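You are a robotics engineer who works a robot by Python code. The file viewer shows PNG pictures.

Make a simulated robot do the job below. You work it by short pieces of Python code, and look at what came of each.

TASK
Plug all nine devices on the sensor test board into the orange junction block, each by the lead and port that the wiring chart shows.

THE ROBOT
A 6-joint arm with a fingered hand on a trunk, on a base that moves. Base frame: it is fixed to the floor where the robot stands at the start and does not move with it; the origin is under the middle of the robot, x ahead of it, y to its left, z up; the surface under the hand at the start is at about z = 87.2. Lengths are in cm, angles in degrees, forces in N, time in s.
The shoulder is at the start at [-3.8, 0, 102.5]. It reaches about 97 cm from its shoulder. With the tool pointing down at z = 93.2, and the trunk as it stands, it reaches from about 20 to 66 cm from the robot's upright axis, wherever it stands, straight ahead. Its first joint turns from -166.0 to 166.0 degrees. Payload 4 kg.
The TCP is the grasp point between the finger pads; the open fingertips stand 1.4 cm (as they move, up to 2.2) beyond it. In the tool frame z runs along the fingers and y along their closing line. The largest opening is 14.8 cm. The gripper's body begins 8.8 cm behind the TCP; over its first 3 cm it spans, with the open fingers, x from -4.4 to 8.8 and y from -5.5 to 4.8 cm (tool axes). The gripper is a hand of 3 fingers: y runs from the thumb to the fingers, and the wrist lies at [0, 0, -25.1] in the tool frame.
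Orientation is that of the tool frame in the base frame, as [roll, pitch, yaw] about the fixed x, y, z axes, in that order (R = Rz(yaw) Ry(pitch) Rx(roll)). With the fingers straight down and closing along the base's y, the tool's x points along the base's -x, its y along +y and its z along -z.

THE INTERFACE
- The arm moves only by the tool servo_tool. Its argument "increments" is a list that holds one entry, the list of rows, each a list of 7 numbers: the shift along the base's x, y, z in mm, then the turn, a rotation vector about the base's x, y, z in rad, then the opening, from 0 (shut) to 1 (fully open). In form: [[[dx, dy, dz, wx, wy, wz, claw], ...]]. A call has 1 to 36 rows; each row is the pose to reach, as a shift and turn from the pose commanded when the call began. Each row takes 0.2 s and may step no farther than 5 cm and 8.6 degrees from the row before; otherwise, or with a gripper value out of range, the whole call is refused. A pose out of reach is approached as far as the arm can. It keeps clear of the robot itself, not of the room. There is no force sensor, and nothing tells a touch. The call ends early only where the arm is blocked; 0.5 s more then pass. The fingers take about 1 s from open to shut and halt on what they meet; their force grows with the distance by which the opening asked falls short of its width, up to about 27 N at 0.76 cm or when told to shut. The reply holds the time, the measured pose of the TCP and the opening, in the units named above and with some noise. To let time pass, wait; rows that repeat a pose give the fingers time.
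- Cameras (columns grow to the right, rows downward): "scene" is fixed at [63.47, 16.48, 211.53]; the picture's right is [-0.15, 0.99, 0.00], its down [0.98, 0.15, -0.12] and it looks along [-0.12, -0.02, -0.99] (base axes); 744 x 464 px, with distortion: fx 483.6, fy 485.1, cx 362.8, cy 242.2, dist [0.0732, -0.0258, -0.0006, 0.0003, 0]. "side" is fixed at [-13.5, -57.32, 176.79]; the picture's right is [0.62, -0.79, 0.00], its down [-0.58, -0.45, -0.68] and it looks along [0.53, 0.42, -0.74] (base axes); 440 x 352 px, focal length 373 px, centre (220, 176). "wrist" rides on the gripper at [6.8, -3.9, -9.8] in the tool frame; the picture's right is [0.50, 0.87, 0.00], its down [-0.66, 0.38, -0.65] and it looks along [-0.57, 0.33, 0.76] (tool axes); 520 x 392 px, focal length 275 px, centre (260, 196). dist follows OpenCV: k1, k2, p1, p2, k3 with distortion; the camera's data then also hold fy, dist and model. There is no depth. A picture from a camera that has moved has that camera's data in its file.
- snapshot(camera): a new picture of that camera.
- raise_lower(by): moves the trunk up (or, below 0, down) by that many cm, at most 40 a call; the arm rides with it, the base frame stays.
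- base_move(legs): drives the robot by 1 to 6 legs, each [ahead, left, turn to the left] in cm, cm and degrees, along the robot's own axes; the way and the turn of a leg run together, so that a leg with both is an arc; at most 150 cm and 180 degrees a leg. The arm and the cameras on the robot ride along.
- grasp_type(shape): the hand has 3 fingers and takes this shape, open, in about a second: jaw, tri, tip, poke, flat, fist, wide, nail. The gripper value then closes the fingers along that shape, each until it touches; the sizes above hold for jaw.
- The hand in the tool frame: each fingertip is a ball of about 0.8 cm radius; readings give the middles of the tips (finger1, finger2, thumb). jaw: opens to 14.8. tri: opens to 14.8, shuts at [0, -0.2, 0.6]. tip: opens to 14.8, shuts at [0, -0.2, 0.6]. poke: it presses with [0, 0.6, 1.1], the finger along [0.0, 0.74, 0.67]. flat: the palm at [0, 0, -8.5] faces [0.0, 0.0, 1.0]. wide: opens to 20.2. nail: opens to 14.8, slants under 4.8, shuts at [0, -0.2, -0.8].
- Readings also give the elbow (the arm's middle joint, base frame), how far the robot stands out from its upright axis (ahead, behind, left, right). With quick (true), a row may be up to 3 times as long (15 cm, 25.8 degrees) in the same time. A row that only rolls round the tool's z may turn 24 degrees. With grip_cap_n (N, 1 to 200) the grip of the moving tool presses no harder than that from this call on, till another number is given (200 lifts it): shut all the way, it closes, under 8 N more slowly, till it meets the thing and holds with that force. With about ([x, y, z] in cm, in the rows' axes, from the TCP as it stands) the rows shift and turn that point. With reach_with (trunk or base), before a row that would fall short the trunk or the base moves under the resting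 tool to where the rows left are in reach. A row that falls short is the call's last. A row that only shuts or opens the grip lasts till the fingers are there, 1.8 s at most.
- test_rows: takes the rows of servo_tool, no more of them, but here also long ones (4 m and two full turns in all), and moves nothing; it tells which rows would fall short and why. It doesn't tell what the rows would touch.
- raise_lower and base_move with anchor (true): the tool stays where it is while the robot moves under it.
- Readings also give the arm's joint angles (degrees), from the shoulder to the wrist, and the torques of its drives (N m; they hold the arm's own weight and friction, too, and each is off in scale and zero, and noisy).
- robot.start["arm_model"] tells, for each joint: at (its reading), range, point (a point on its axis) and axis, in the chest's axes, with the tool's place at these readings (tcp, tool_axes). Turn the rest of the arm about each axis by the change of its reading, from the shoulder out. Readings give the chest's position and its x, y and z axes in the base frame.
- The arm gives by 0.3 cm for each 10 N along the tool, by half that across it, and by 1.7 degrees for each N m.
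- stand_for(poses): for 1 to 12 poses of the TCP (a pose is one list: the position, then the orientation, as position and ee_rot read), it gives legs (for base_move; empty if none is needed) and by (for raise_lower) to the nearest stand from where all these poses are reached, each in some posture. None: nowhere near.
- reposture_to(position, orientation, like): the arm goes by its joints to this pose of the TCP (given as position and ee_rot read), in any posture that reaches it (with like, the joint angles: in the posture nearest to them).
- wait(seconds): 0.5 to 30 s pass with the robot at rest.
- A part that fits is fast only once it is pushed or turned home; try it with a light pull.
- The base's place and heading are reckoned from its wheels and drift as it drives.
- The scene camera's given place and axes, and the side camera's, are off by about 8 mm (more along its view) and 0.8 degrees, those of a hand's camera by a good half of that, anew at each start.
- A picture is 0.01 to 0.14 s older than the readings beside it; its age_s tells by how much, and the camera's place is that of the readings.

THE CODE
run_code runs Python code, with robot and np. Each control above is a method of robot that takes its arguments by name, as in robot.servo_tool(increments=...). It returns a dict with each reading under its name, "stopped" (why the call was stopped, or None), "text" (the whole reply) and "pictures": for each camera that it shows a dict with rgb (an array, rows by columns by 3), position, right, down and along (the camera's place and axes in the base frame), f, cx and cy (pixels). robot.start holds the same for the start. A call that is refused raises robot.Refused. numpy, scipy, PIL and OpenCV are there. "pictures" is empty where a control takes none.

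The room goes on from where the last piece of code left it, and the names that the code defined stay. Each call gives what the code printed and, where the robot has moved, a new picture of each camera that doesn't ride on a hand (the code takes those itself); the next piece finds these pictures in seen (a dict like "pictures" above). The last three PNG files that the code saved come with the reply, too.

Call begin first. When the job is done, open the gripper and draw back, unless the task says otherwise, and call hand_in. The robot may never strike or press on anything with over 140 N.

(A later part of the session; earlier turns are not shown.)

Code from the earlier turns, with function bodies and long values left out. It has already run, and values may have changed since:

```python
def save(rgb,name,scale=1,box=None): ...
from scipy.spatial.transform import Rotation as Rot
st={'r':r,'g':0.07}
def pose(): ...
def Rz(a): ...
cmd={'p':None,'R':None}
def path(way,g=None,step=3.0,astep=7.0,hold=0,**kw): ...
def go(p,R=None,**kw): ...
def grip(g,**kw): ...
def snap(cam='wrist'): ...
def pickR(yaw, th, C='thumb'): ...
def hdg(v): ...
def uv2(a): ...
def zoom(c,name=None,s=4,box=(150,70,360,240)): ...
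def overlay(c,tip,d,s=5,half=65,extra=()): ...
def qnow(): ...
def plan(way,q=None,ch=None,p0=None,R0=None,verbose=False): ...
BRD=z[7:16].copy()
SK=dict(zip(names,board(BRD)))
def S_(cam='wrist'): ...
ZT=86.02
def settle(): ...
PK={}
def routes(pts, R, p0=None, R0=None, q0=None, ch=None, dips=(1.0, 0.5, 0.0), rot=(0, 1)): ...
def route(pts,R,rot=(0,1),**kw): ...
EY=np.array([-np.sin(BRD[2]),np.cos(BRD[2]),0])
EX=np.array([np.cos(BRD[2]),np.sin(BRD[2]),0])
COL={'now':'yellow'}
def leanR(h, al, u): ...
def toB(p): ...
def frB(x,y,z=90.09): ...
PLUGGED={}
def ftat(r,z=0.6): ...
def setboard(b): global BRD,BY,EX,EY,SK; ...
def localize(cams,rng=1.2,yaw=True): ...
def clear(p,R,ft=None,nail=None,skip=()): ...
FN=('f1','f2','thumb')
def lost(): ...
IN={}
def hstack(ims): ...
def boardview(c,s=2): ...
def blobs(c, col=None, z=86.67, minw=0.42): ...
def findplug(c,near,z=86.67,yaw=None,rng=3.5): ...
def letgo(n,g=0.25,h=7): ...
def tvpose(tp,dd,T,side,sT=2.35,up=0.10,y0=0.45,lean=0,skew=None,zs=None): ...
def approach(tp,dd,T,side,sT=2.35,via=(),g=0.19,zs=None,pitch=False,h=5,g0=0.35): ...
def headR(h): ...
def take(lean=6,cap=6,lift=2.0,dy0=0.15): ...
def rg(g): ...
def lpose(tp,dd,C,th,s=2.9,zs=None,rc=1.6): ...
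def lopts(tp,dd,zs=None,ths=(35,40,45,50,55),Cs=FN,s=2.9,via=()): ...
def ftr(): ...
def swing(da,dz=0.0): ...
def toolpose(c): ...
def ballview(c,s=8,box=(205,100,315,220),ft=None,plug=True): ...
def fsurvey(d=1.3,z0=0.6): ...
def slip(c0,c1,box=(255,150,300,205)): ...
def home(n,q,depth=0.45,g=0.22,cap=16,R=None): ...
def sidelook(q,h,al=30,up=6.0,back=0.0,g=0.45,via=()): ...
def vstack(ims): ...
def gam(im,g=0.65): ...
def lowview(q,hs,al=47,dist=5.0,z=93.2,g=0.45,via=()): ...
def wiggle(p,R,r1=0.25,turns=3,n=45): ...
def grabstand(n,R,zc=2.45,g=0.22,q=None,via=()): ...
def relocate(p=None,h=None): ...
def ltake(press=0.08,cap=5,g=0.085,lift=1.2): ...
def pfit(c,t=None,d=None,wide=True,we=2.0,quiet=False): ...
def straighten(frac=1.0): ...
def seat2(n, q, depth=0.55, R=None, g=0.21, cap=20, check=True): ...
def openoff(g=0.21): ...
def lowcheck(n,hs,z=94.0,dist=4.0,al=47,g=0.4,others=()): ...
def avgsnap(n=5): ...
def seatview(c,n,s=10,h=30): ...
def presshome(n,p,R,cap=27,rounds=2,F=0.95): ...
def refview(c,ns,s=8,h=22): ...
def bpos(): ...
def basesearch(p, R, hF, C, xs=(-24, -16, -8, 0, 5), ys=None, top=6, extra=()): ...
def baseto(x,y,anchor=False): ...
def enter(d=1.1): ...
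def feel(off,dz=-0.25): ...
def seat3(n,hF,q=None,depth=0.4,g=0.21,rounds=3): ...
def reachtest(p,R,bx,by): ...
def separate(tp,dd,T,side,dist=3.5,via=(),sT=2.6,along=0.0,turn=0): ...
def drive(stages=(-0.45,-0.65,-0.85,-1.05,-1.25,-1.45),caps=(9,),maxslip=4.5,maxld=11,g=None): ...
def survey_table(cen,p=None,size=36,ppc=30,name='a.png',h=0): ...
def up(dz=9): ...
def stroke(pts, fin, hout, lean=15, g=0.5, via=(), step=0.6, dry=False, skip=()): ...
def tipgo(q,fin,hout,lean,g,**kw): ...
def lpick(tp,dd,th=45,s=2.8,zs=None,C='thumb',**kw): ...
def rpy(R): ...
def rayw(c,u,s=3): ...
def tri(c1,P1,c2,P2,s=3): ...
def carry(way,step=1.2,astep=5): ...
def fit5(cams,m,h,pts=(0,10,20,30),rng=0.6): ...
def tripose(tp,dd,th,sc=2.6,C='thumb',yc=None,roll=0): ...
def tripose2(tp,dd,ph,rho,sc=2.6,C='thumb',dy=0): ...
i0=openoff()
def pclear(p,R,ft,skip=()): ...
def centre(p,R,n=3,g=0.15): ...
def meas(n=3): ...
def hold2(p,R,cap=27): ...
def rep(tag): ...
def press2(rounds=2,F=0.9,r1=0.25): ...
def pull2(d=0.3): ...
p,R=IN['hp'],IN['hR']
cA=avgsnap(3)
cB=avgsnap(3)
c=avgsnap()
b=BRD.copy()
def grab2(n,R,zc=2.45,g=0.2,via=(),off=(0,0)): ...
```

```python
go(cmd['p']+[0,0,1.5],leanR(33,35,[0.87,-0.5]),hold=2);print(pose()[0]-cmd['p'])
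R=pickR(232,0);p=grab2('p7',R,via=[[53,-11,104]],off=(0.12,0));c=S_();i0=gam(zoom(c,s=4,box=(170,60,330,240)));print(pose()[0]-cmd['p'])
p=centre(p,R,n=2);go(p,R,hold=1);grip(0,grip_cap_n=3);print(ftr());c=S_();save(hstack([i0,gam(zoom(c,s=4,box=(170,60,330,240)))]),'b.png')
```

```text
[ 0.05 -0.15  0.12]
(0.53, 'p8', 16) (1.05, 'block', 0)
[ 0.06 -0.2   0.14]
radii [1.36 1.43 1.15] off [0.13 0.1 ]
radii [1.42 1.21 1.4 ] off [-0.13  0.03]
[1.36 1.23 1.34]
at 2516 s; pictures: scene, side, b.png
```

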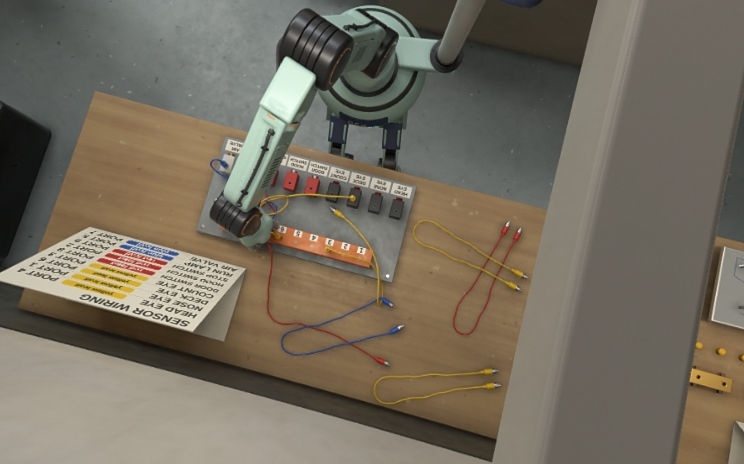

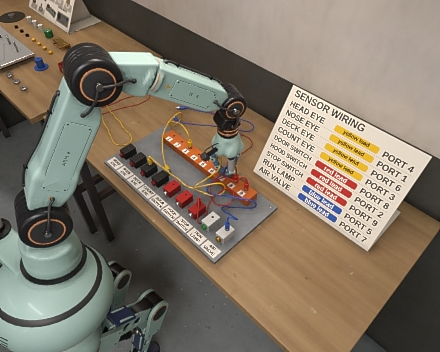

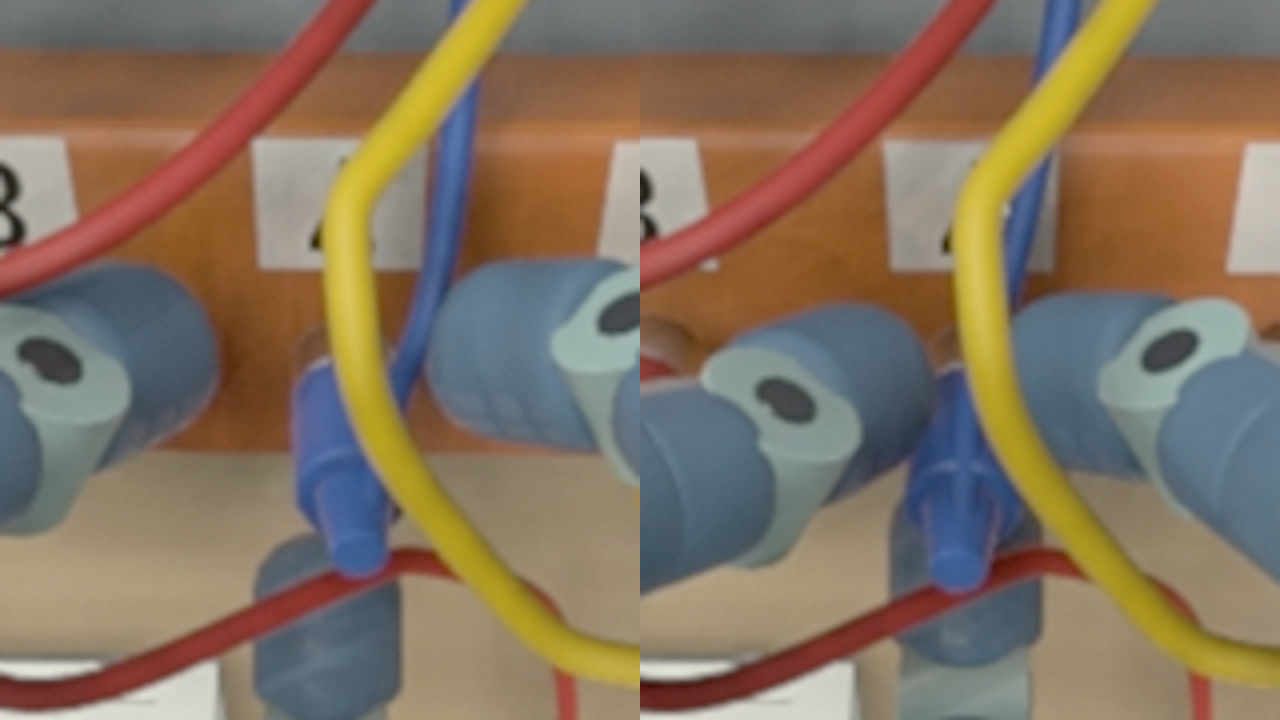

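```python
c0=hold2(p,R,cap=22);p=p-0.25*EY;IN['hp']=p;go(p,R,step=0.1,hold=2);rep('shift');press2(3,F=0.8,r1=0.25);c1=S_();letgo('p7',h=5)
go(cmd['p']+[0,0,4]);im=lowcheck('p8',(47,40),z=96,dist=7.5,al=48,g=0.6);c=avgsnap()
save(vstack([hstack([seatview(c,n,s=8,h=28) for n in ('p8','p9')]),hstack([seatview(c,n,s=8,h=28) for n in ('p7','p6')])]),'b.png');save(hstack([gam(zoom(k,s=4,box=(170,60,330,240))) for k in (c0,c1)]),'a.png')
```

```text
radii [1.36 1.23 1.34] [1.36 1.32 1.13] err [ 0.01 -0.21  0.05]
shift 0.00 (-2) | press -0.11 (13) | wig -0.26 (10) | press -0.29 (20) | wig -0.33 (20) | press -0.33 (20) | wig -0.36 (20) | free -0.26 (-1) | [1.32 1.1  1.01]
47 (0.27, 'plug p6', 14) True
40 (1.16, 'plug p6', 14) True
at 2553 s; pictures: scene, side, b.png, a.png
```

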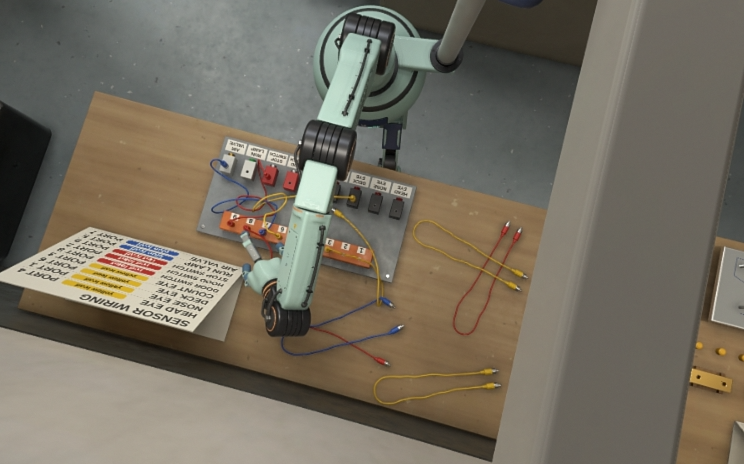

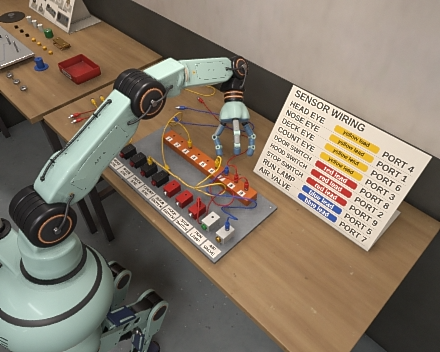

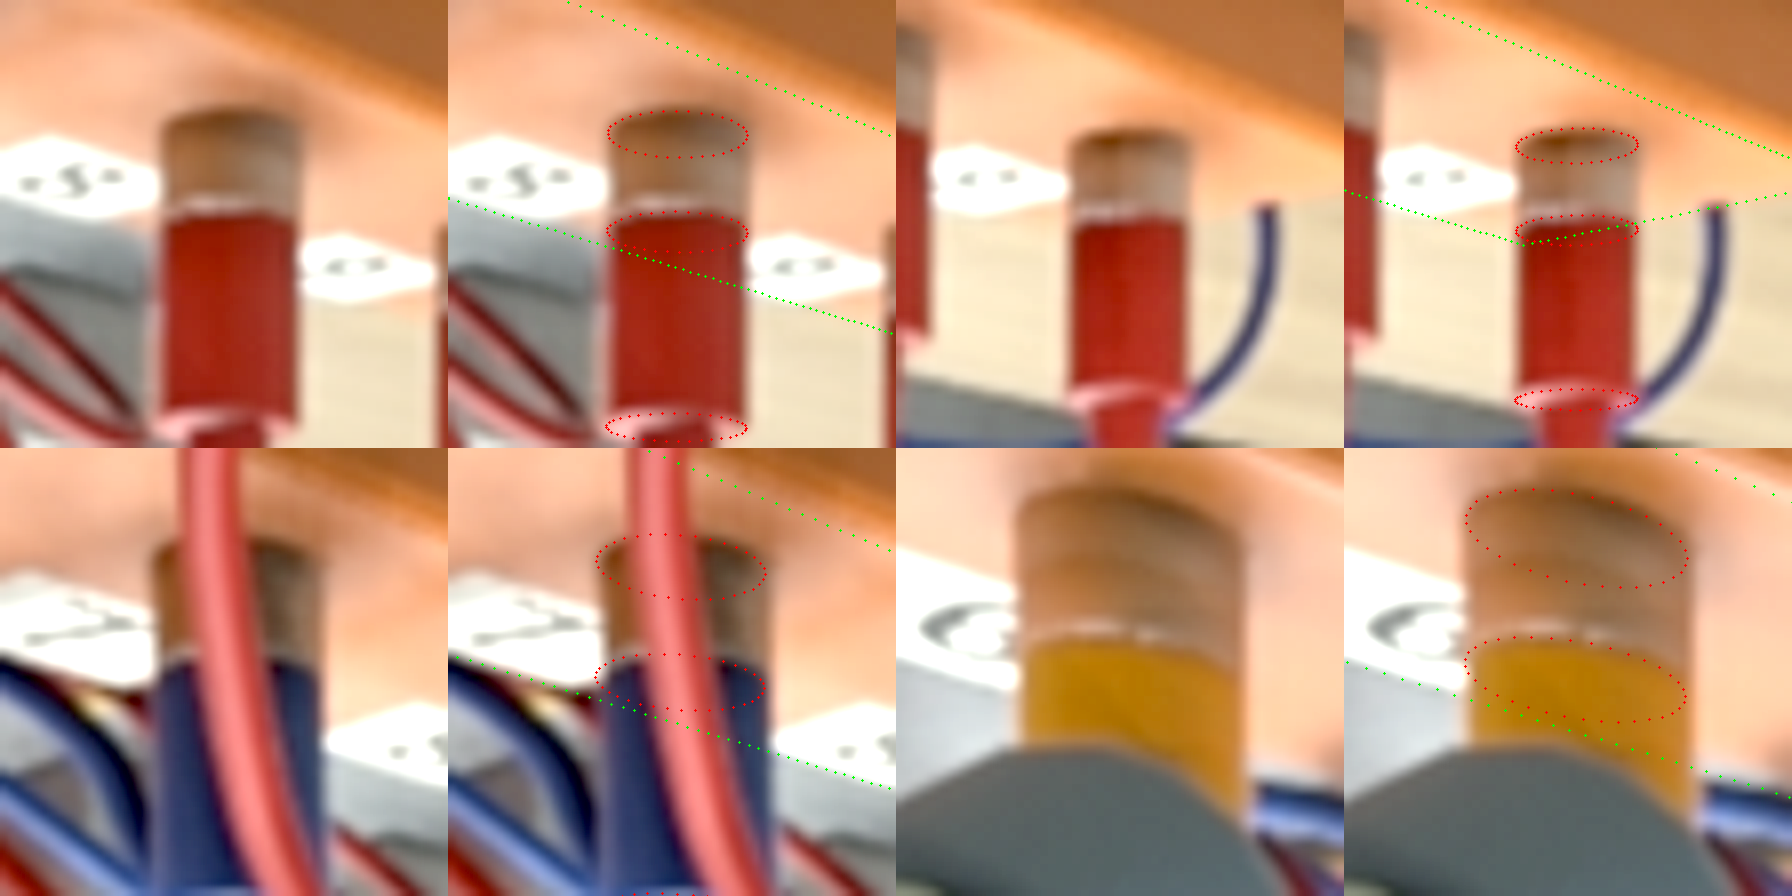

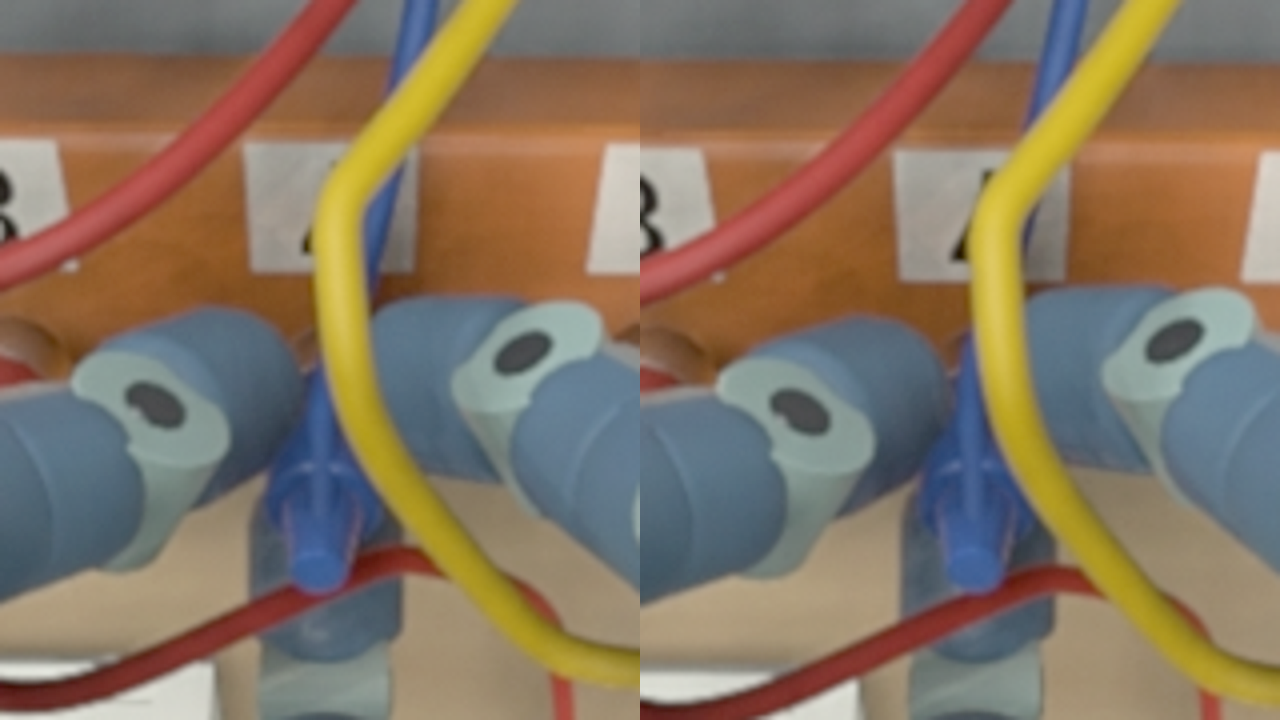

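```python
go(cmd['p']+[0,0,2.5],leanR(40,30,[0.87,-0.5]));route([[58,0,104]],pickR(180,0),g=0.6);baseto(9,20)
route([[60,16,103]],leanR(0,0,[-0.87,0.5])@Rz(30),g=1.0);settle();c=avgsnap(3);localize([c],1.6);localize([c],0.6);cA=c
route([[66,19,97]],leanR(0,0,[-0.87,0.5])@Rz(-100),g=1.0);settle();cB=avgsnap(3);print(qnow())
save(boardview(cA,3),'a.png');save(boardview(cB,3),'b.png')
```

```text
[9.15, 19.85, -0.4] [59.76, 10.94, 104.29] None
board shift [0.04 0.17] yaw -0.06 n 2 res med 0.01 max 0.01
board shift [-0.01  0.  ] yaw -0.03 n 2 res med 0.01 max 0.01
[   0.7   29.4   67.     0.    72.9 -161.3]
at 2567 s; pictures: scene, side, a.png, b.png
```

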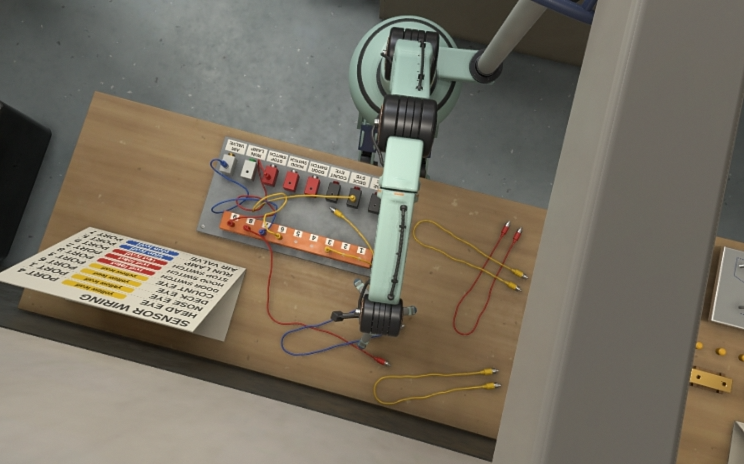

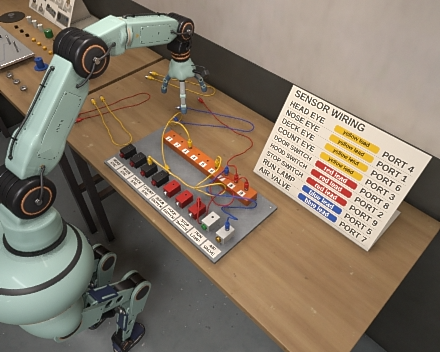

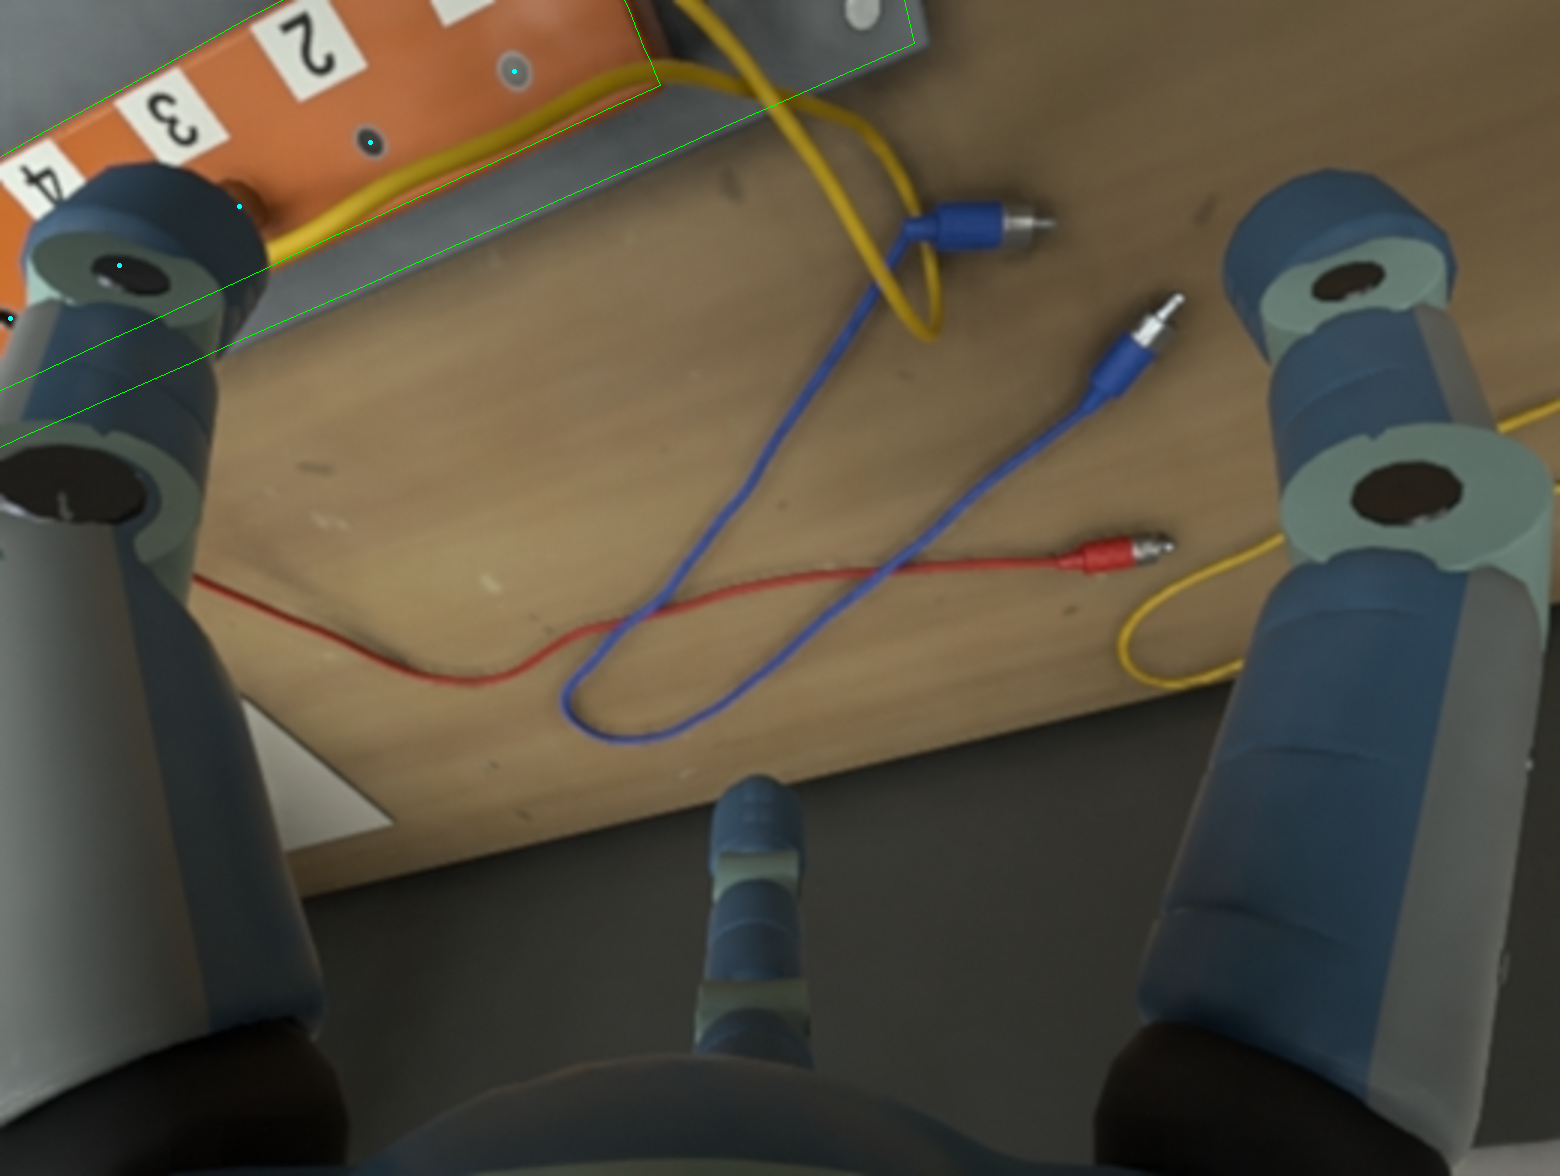

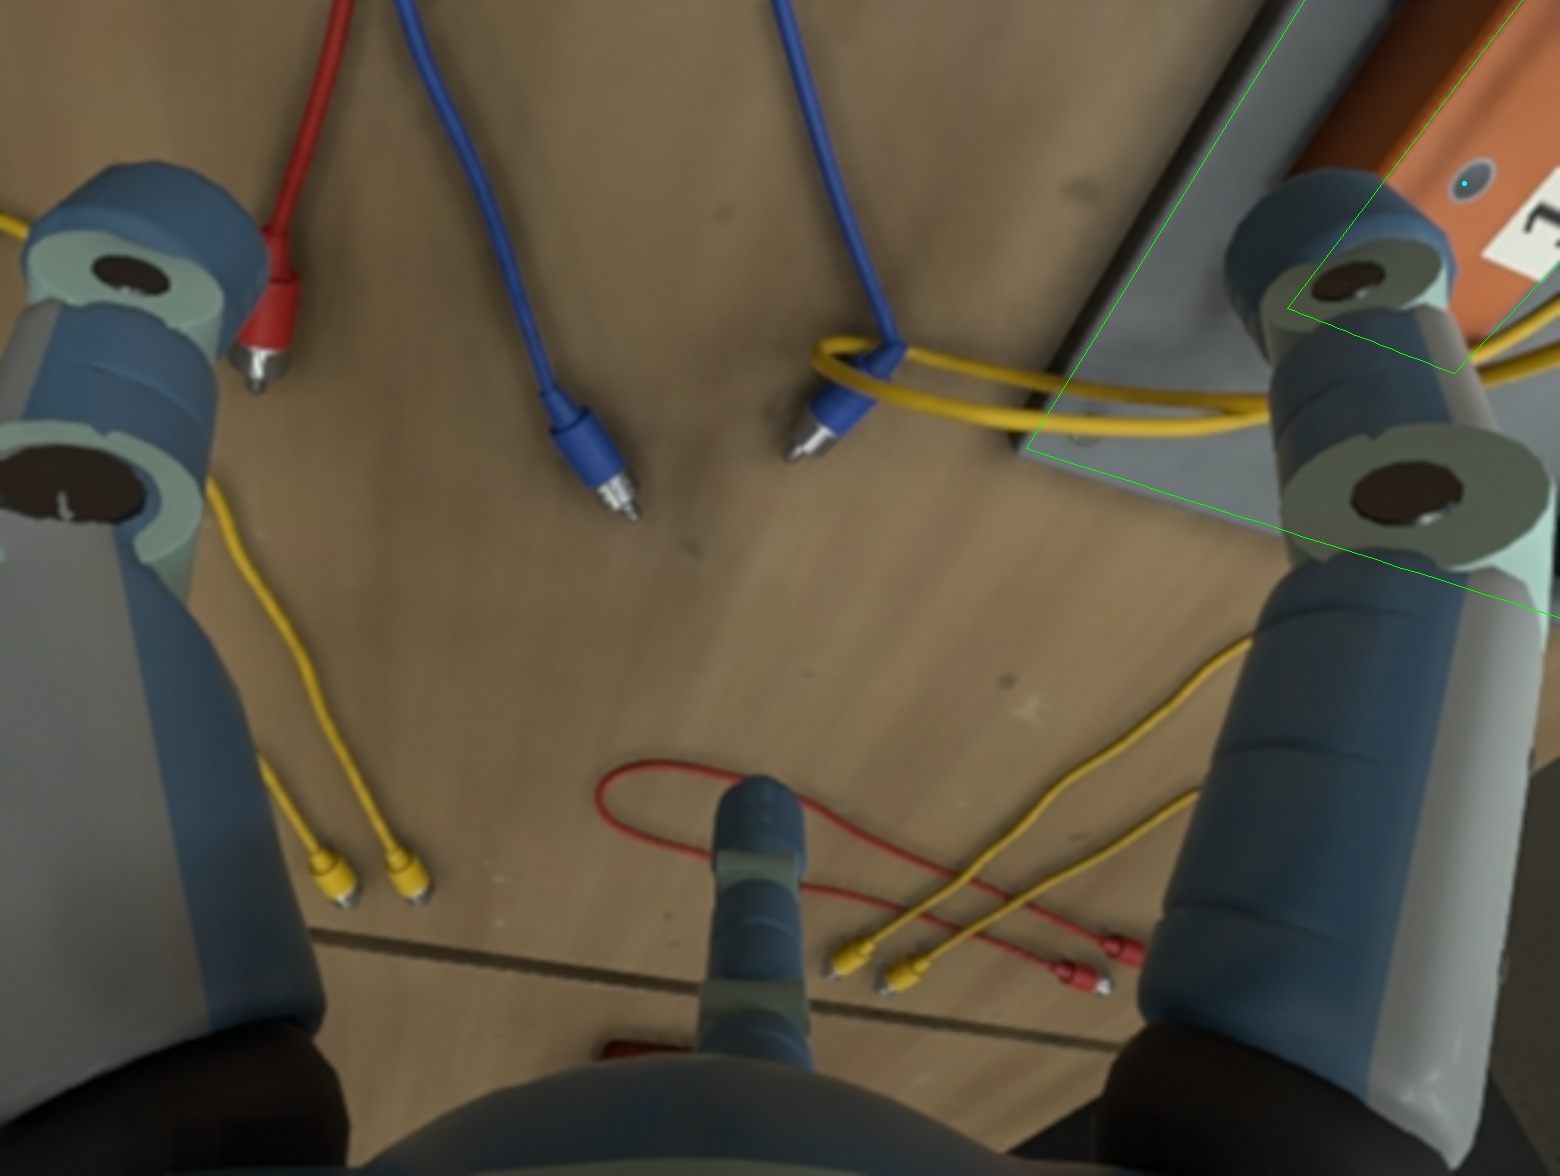

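```python
COL['now']='blue';tp,dd=findplug(cB,(70.5,22),yaw=118)
for T,side in (('f2',1),('f1',-1),('thumb',1)):
    p,R=tvpose(tp,dd,T,side,2.3,zs=ZT);w,Q,d=routes([p+[0,0,5]],R);print(T,side,(round(d),Q[-1].round()) if w else None)
im=approach(tp,dd,'f2',1,sT=2.3,g=0.19,g0=0.3);save(hstack([im,zoom(PK['low'],s=2,box=(0,0,520,392))]),'b.png');print(qnow())
```

```text
plug [68.78 26.53 86.67] 122.8 0.77
f2 1 (-257, array([ -5.,  40.,  55.,  -1.,  74., 102.]))
f1 -1 (-177, array([-4., 38., 59., -1., 73., 21.]))
thumb 1 (-137, array([ -5.,  40.,  55.,  -1.,  74., -18.]))
5cm [68.67 26.57 86.67] 125.1 -0.0 0.69
2.0 [68.85 26.51 86.67] 120.8 -0.0 0.59 off [ 0.05 -0.19  0.  ] (7.7, 'board', 12)
0.4 [68.74 26.5  86.67] 126.0 -0.0 0.59 off [0.05 0.14 0.  ] (7.87, 'board', 12)
[ -4.5  42.5  58.   -0.7  68.8 103.3]
at 2582 s; pictures: scene, side, b.png
```

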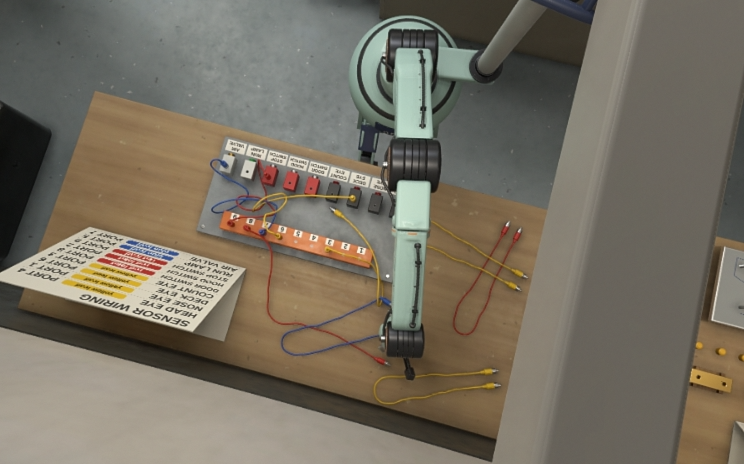

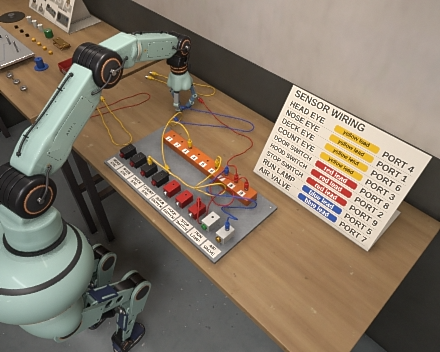

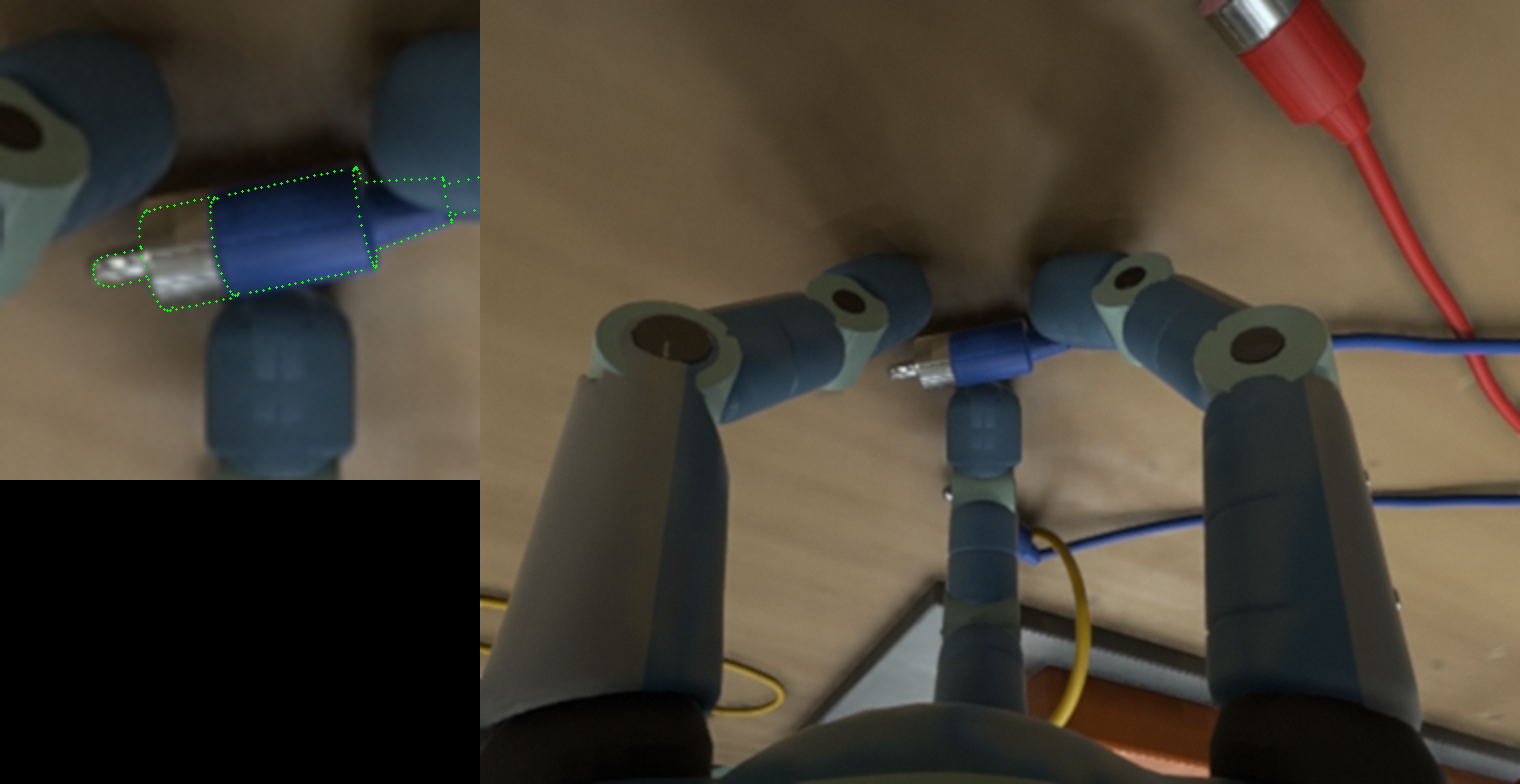

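```python
im=take(lift=1.5);ims=[im]
way=[([70,19,89.5],headR(140)),([68.5,13,89.5],headR(175)),([65,8,89],headR(215)),([62.5,4,88.6],headR(250)),([62,1.5,88.2],headR(262))]
bad,Q=plan(way);print(bad,Q[-1].round())
for w in way:
    path([w],step=1.5,astep=7);print(lost(),ftr(),end=' ')
    if lost(): break
c=S_();save(hstack(ims+[zoom(c,s=2,box=(0,0,520,392))]),'b.png');save(zoom(snap('scene'),s=3,box=(150,60,520,400)),'a.png')
```

```text
press 0.17 0.39 cap2 [ 1.35  0.8  -1.64  0.88 -0.04 -1.4 ] cap [ 1.29  0.7  -1.49  0.8   0.06 -1.32]
hfit tip [-2.27 -1.3   1.49] dir [-0.77 -0.55  0.32] phi 71.4 score 0.49 dist [1.22 1.32 1.39] s [4.17 2.08 2.1 ]
U-T offset -0.03 (T 2.08 U 2.10 L 4.17) pinch s 2.09 off 0.35 gap 2.63
None [ 19.  32.  78.   4.  60. -48.]
False [1.5  1.69 1.32] False [1.5  1.69 1.32] False [1.5  1.69 1.32] False [1.5  1.69 1.32] False [1.5  1.69 1.32]
at 2597 s; pictures: scene, side, b.png, a.png
```

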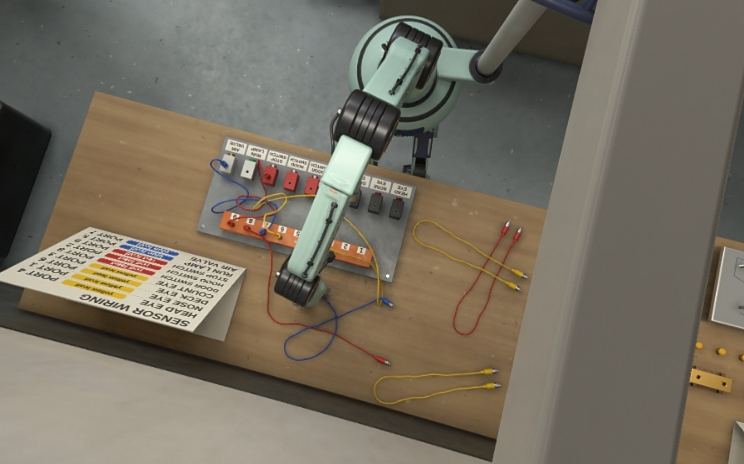

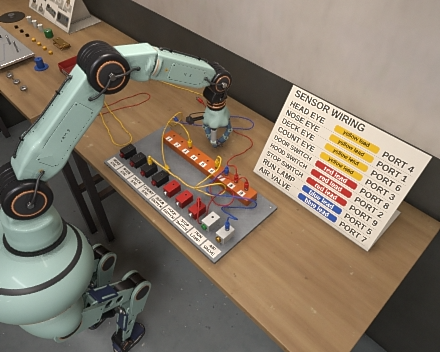

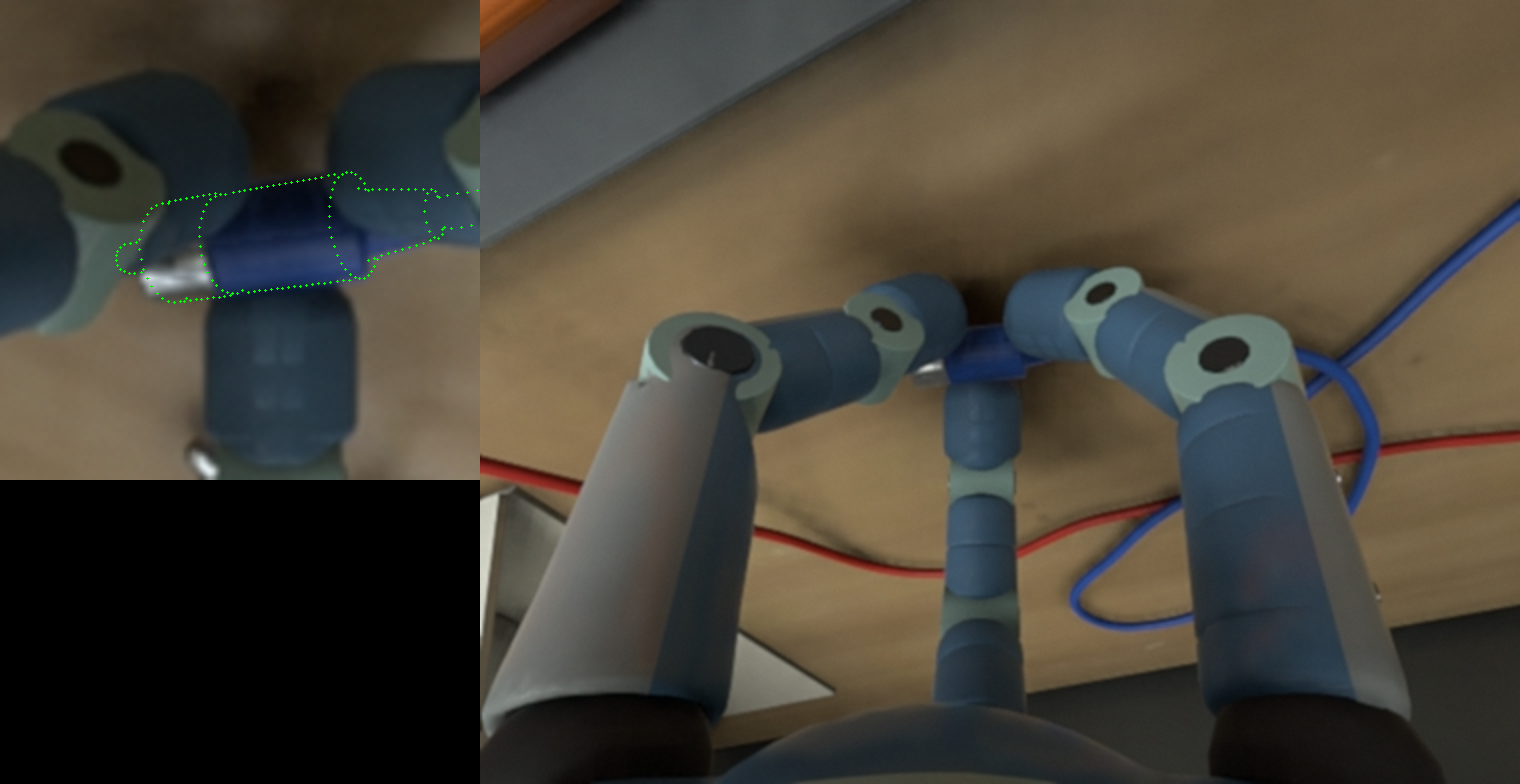

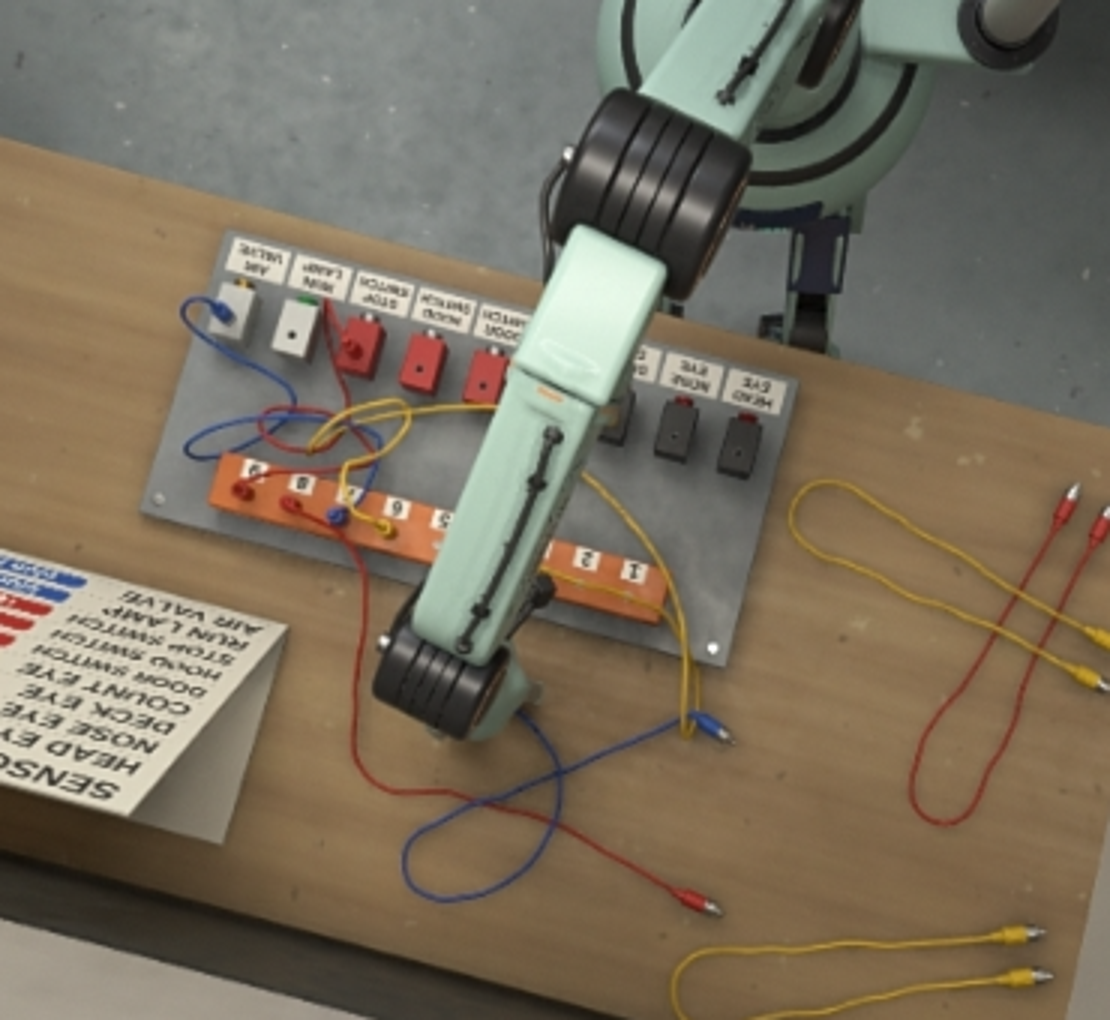

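```python
go([61.6,0.8,87.5],step=0.3,hold=1);grip(0.19);go(cmd['p']+[0,0,2],step=0.6);go(cmd['p']+[0,0,4],g=0.5,hold=1);settle();c=S_()
tp,dd=findplug(c,(61.6,1),yaw=-110);print(toB(tp));save(hstack([overlay(c,tp,dd,s=4,half=60),boardview(c,2)]),'b.png')
p,R=lpose(tp,dd,'thumb',45,2.8);print(clear(p+[0,0,0.3],R,ftat(rg(0.18)),False,skip=('table',)))
o=basesearch(p,R,hdg(dd),'thumb',top=4);lopts(tp,dd,ths=(45,),Cs=('thumb',),s=2.8,via=[[60,3,100]])
```

```text
Traceback (most recent call last):
  File "code362", line 2, in <module>
    tp,dd=findplug(c,(61.6,1),yaw=-110);print(toB(tp));save(hstack([overlay(c,tp,dd,s=4,half=60),boardview(c,2)]),'b.png')
          ~~~~~~~~^^^^^^^^^^^^^^^^^^^^^
  File "code136", line 15, in findplug
    m=B[0][0];fun=lambda x:(np.array([x[0],x[1],z])+2.7*uv2(x[2]*20),uv2(x[2]*20))
      ~^^^
IndexError: list index out of range
at 2602 s; pictures: scene, side
```

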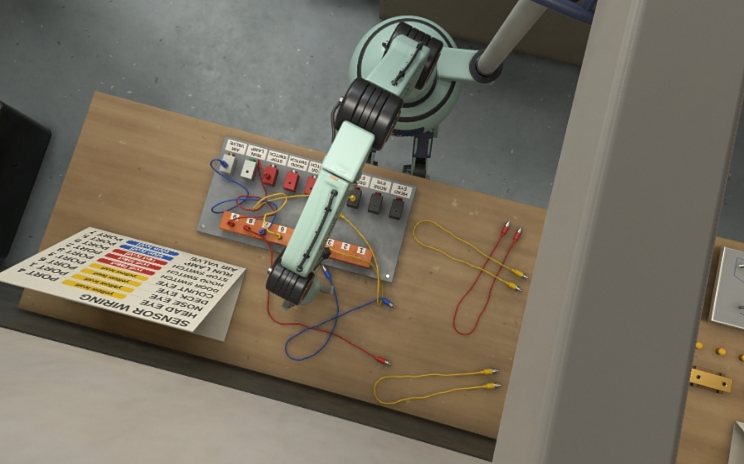

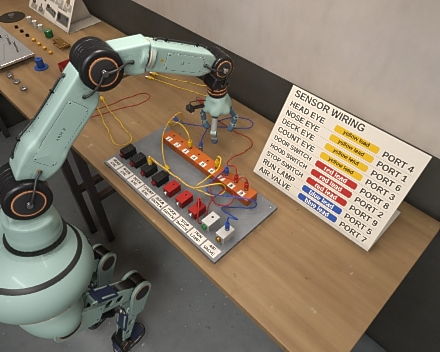

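```python
go([59,4,98],g=0.7);settle();c=S_();save(boardview(c,3),'b.png');print([b[0] for b in blobs(c,None,86.67)])
```

```text
[array([62.96, 20.84, 86.67]), array([58.07,  5.34, 86.67])]
at 2604 s; pictures: scene, side, b.png
```

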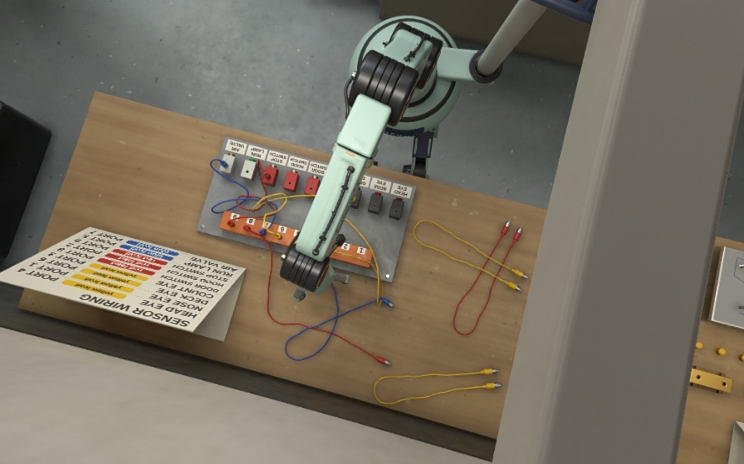

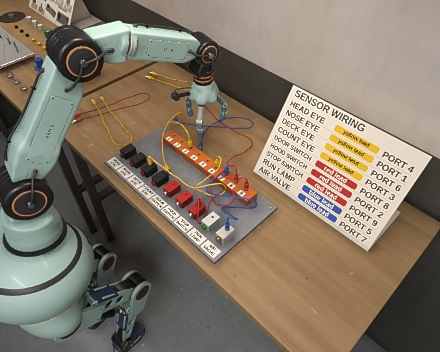

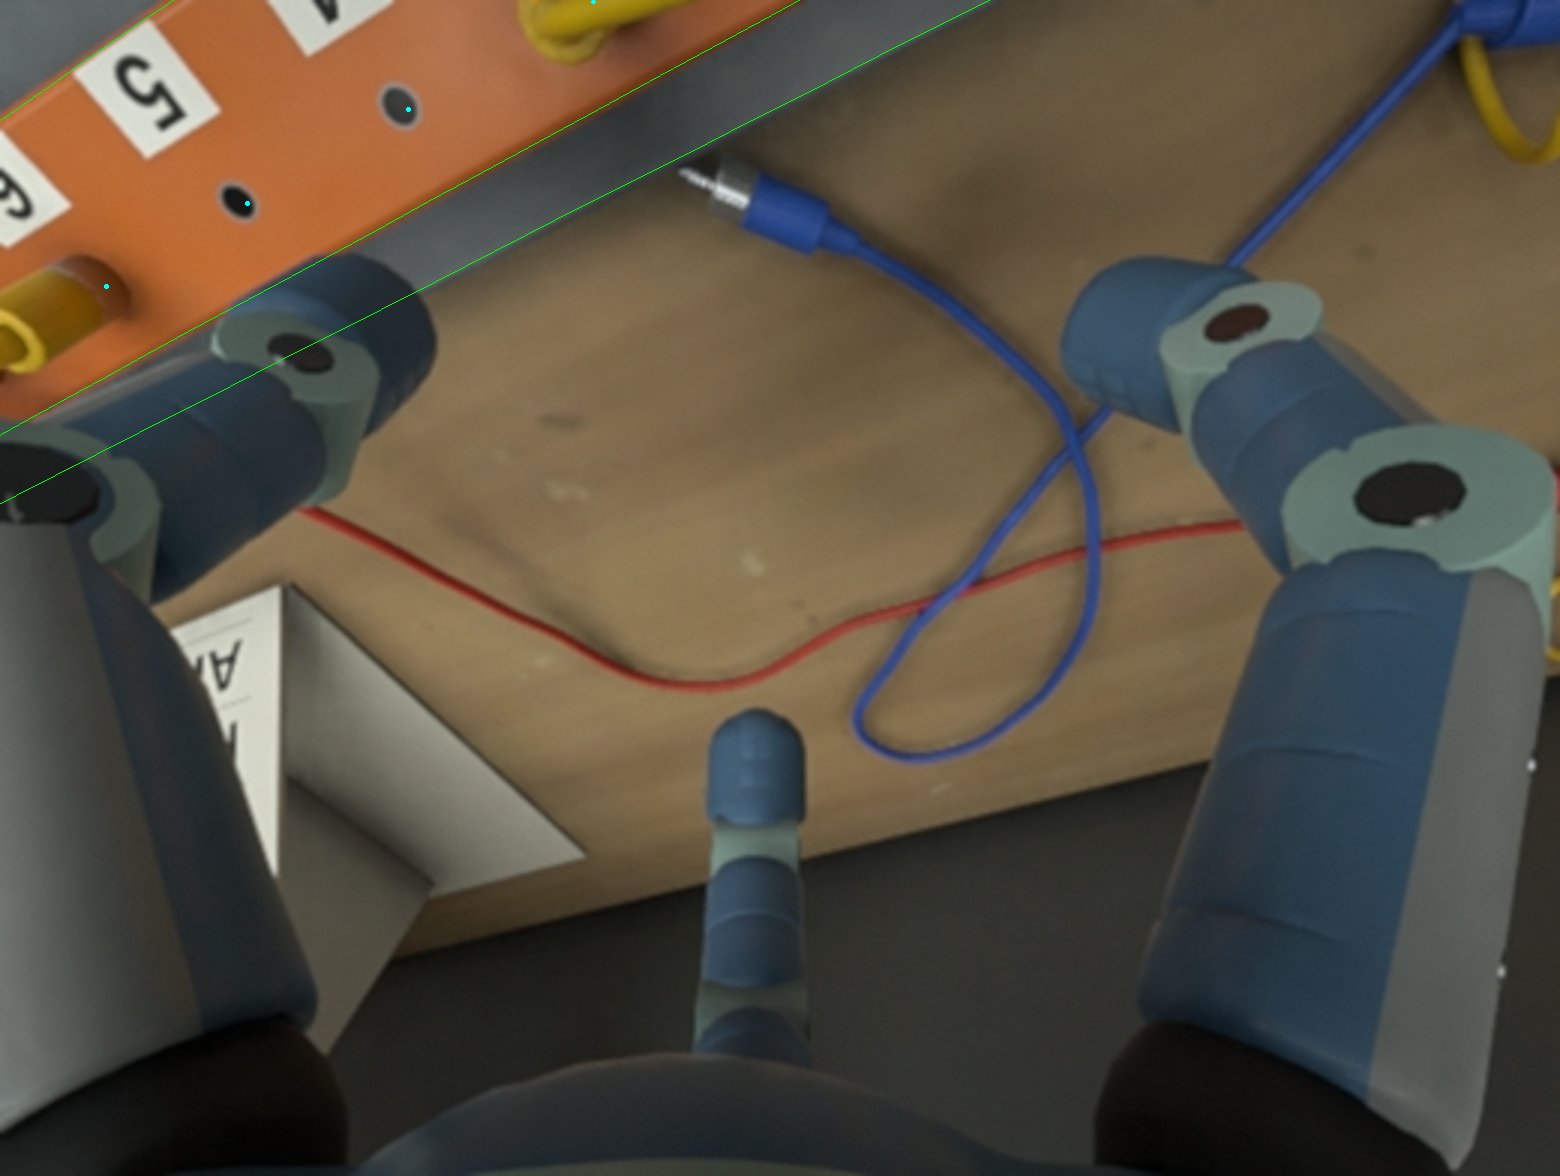

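```python
localize([c],0.7);tp,dd=findplug(c,(58,5.3),yaw=210);print(toB(tp))
lopts(tp,dd,ths=(42,45),Cs=('thumb',),s=2.8);p,R=lpose(tp,dd,'thumb',45,2.8);o=basesearch(p,R,hdg(dd),'thumb',top=4,xs=(3,5,6.5))
```

```text
board shift [-0.12 -0.13] yaw 0.03 n 2 res med 0.02 max 0.02
plug [55.75  3.63 86.67] -144.1 0.75
[ 3.84  7.9  86.67]
thumb 42 (0.5, 'board', 0) (-0.0, 'table', 0) (9, array([  4.,  48.,  58., -25.,  97., -36.]), None)
thumb 45 (0.49, 'board', 0) (-0.0, 'table', 0) (9, array([  3.,  50.,  55., -27., 100., -36.]), None)
thumb (np.float64(14.9), np.float64(11.8), np.int64(32), 16, array([ 14.,  49.,  58., -31.,  94., -44.]))
thumb (np.float64(14.5), np.float64(12.8), np.int64(38), 17, array([ 20.,  51.,  54., -33.,  92., -49.]))
thumb (np.float64(14.0), np.float64(13.8), np.int64(44), 18, array([ 25.,  54.,  48., -34.,  92., -55.]))
thumb (np.float64(13.5), np.float64(14.8), np.int64(50), 16, array([ 30.,  60.,  37., -35.,  94., -62.]))
at 2604 s; pictures: none, as the robot has not moved
```

```python
im=lpick(tp,dd,th=44,s=2.8);save(im,'b.png');print(qnow())
def edgepose(e,hd,out,rho=40,ph=37,off=-0.3,C='thumb'):
    # e: point of a top edge under the pinch; the plug lies along it (heading hd); out: horizontal outward direction
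    d=uv2(hd);n=np.array(out)*np.sin(np.radians(rho))+[0,0,np.cos(np.radians(rho))];ax=np.cross([0,0,1.],n);Q=Rot.from_rotvec(ax/max(np.linalg.norm(ax),1e-9)*np.radians(rho)).as_matrix()
    R=Q@pickR(hd,90-ph,C);ft=np.array(st['r']['fingertips']);m=np.mean([ft[i] for i in range(3) if FN[i]!=C],0)
    return e+(0.65+off)*n-R@m,R,n
for ey in (-2,0,2):
  for rho in (30,40,45):
    p,R,n=edgepose(frB(1.5,ey,90.09),hdg(-EY),EX,rho);w,Q,d=routes([cmd['p']+[1,0,5],p+4*n,p],R,rot=(0.2,0.8))
    print(ey,rho,clear(p,R,skip=('plug p3','plug p6')),pclear(p,R,None),Q[-1].round() if w else Q)
```

```text
5cm [55.85  3.82 86.67] -143.9 -0.0 0.72
2.0 [55.79  3.71 86.67] -143.5 -0.0 0.69 off [-0.08 -0.1   0.  ] (0.54, 'board', 0)
0.7 [55.78  3.64 86.67] -143.3 -0.0 0.69 off [-0.01 -0.05  0.  ] (0.53, 'board', 0)
touch 0.28:-0.0 0.16:1.4 0.04:2.6 pose z 0.05
zc 0.20 heights [0.88 0.81 2.77]
fit [ 0.13 -1.27  2.75] s 3.01 off 0.36 skew 2 gap 2.55 F 1.59 phi 45 sc 0.50 [1.41 1.39 1.24]
fit [ 0.22 -1.4   2.67] s 3.04 off 0.34 skew 4 gap 2.55 F 1.52 phi 47 sc 0.51 [1.41 1.39 1.24]
[[1.29, 0.58, 0.34], [-1.26, 0.59, 0.36], [0.0, -1.24, 0.45]]
fit [ 0.13 -1.51  2.58] s 3.05 off 0.30 skew 2 gap 2.55 F 1.47 phi 49 sc 0.54 [1.41 1.39 1.28]
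[[1.29, 0.58, 0.34], [-1.26, 0.59, 0.36], [0.01, -1.28, 0.42]] 1.94
[  3.6  48.5  55.4 -26.6 100.2 -37.2]
-2 30 (0.15, 'block', 0) (0.83, 'p6', 0) [  7.  37.  85. -52.  82. -80.]
-2 40 (0.3, 'block', 0) (0.88, 'p6', 0) [  7.  42.  78. -51.  90. -89.]
-2 45 (0.34, 'block', 7) (0.91, 'p6', 0) [  7.  44.  75. -51.  93. -94.]
0 30 (0.15, 'block', 0) (0.69, 'p3', 6) [  5.  37.  84. -51.  84. -79.]
0 40 (0.3, 'block', 0) (0.95, 'p3', 6) [  5.  42.  78. -50.  91. -88.]
0 45 (0.34, 'block', 7) (1.14, 'p3', 6) [  5.  44.  75. -50.  94. -93.]
2 30 (0.15, 'block', 0) (-0.3, 'p3', 6) [  3.  37.  84. -50.  85. -78.]
2 40 (0.3, 'block', 0) (0.02, 'p3', 6) [  3.  42.  78. -49.  92. -88.]
2 45 (0.34, 'block', 7) (0.29, 'p3', 6) [  3.  44.  75. -49.  96. -92.]
at 2630 s; pictures: scene, side, b.png
```

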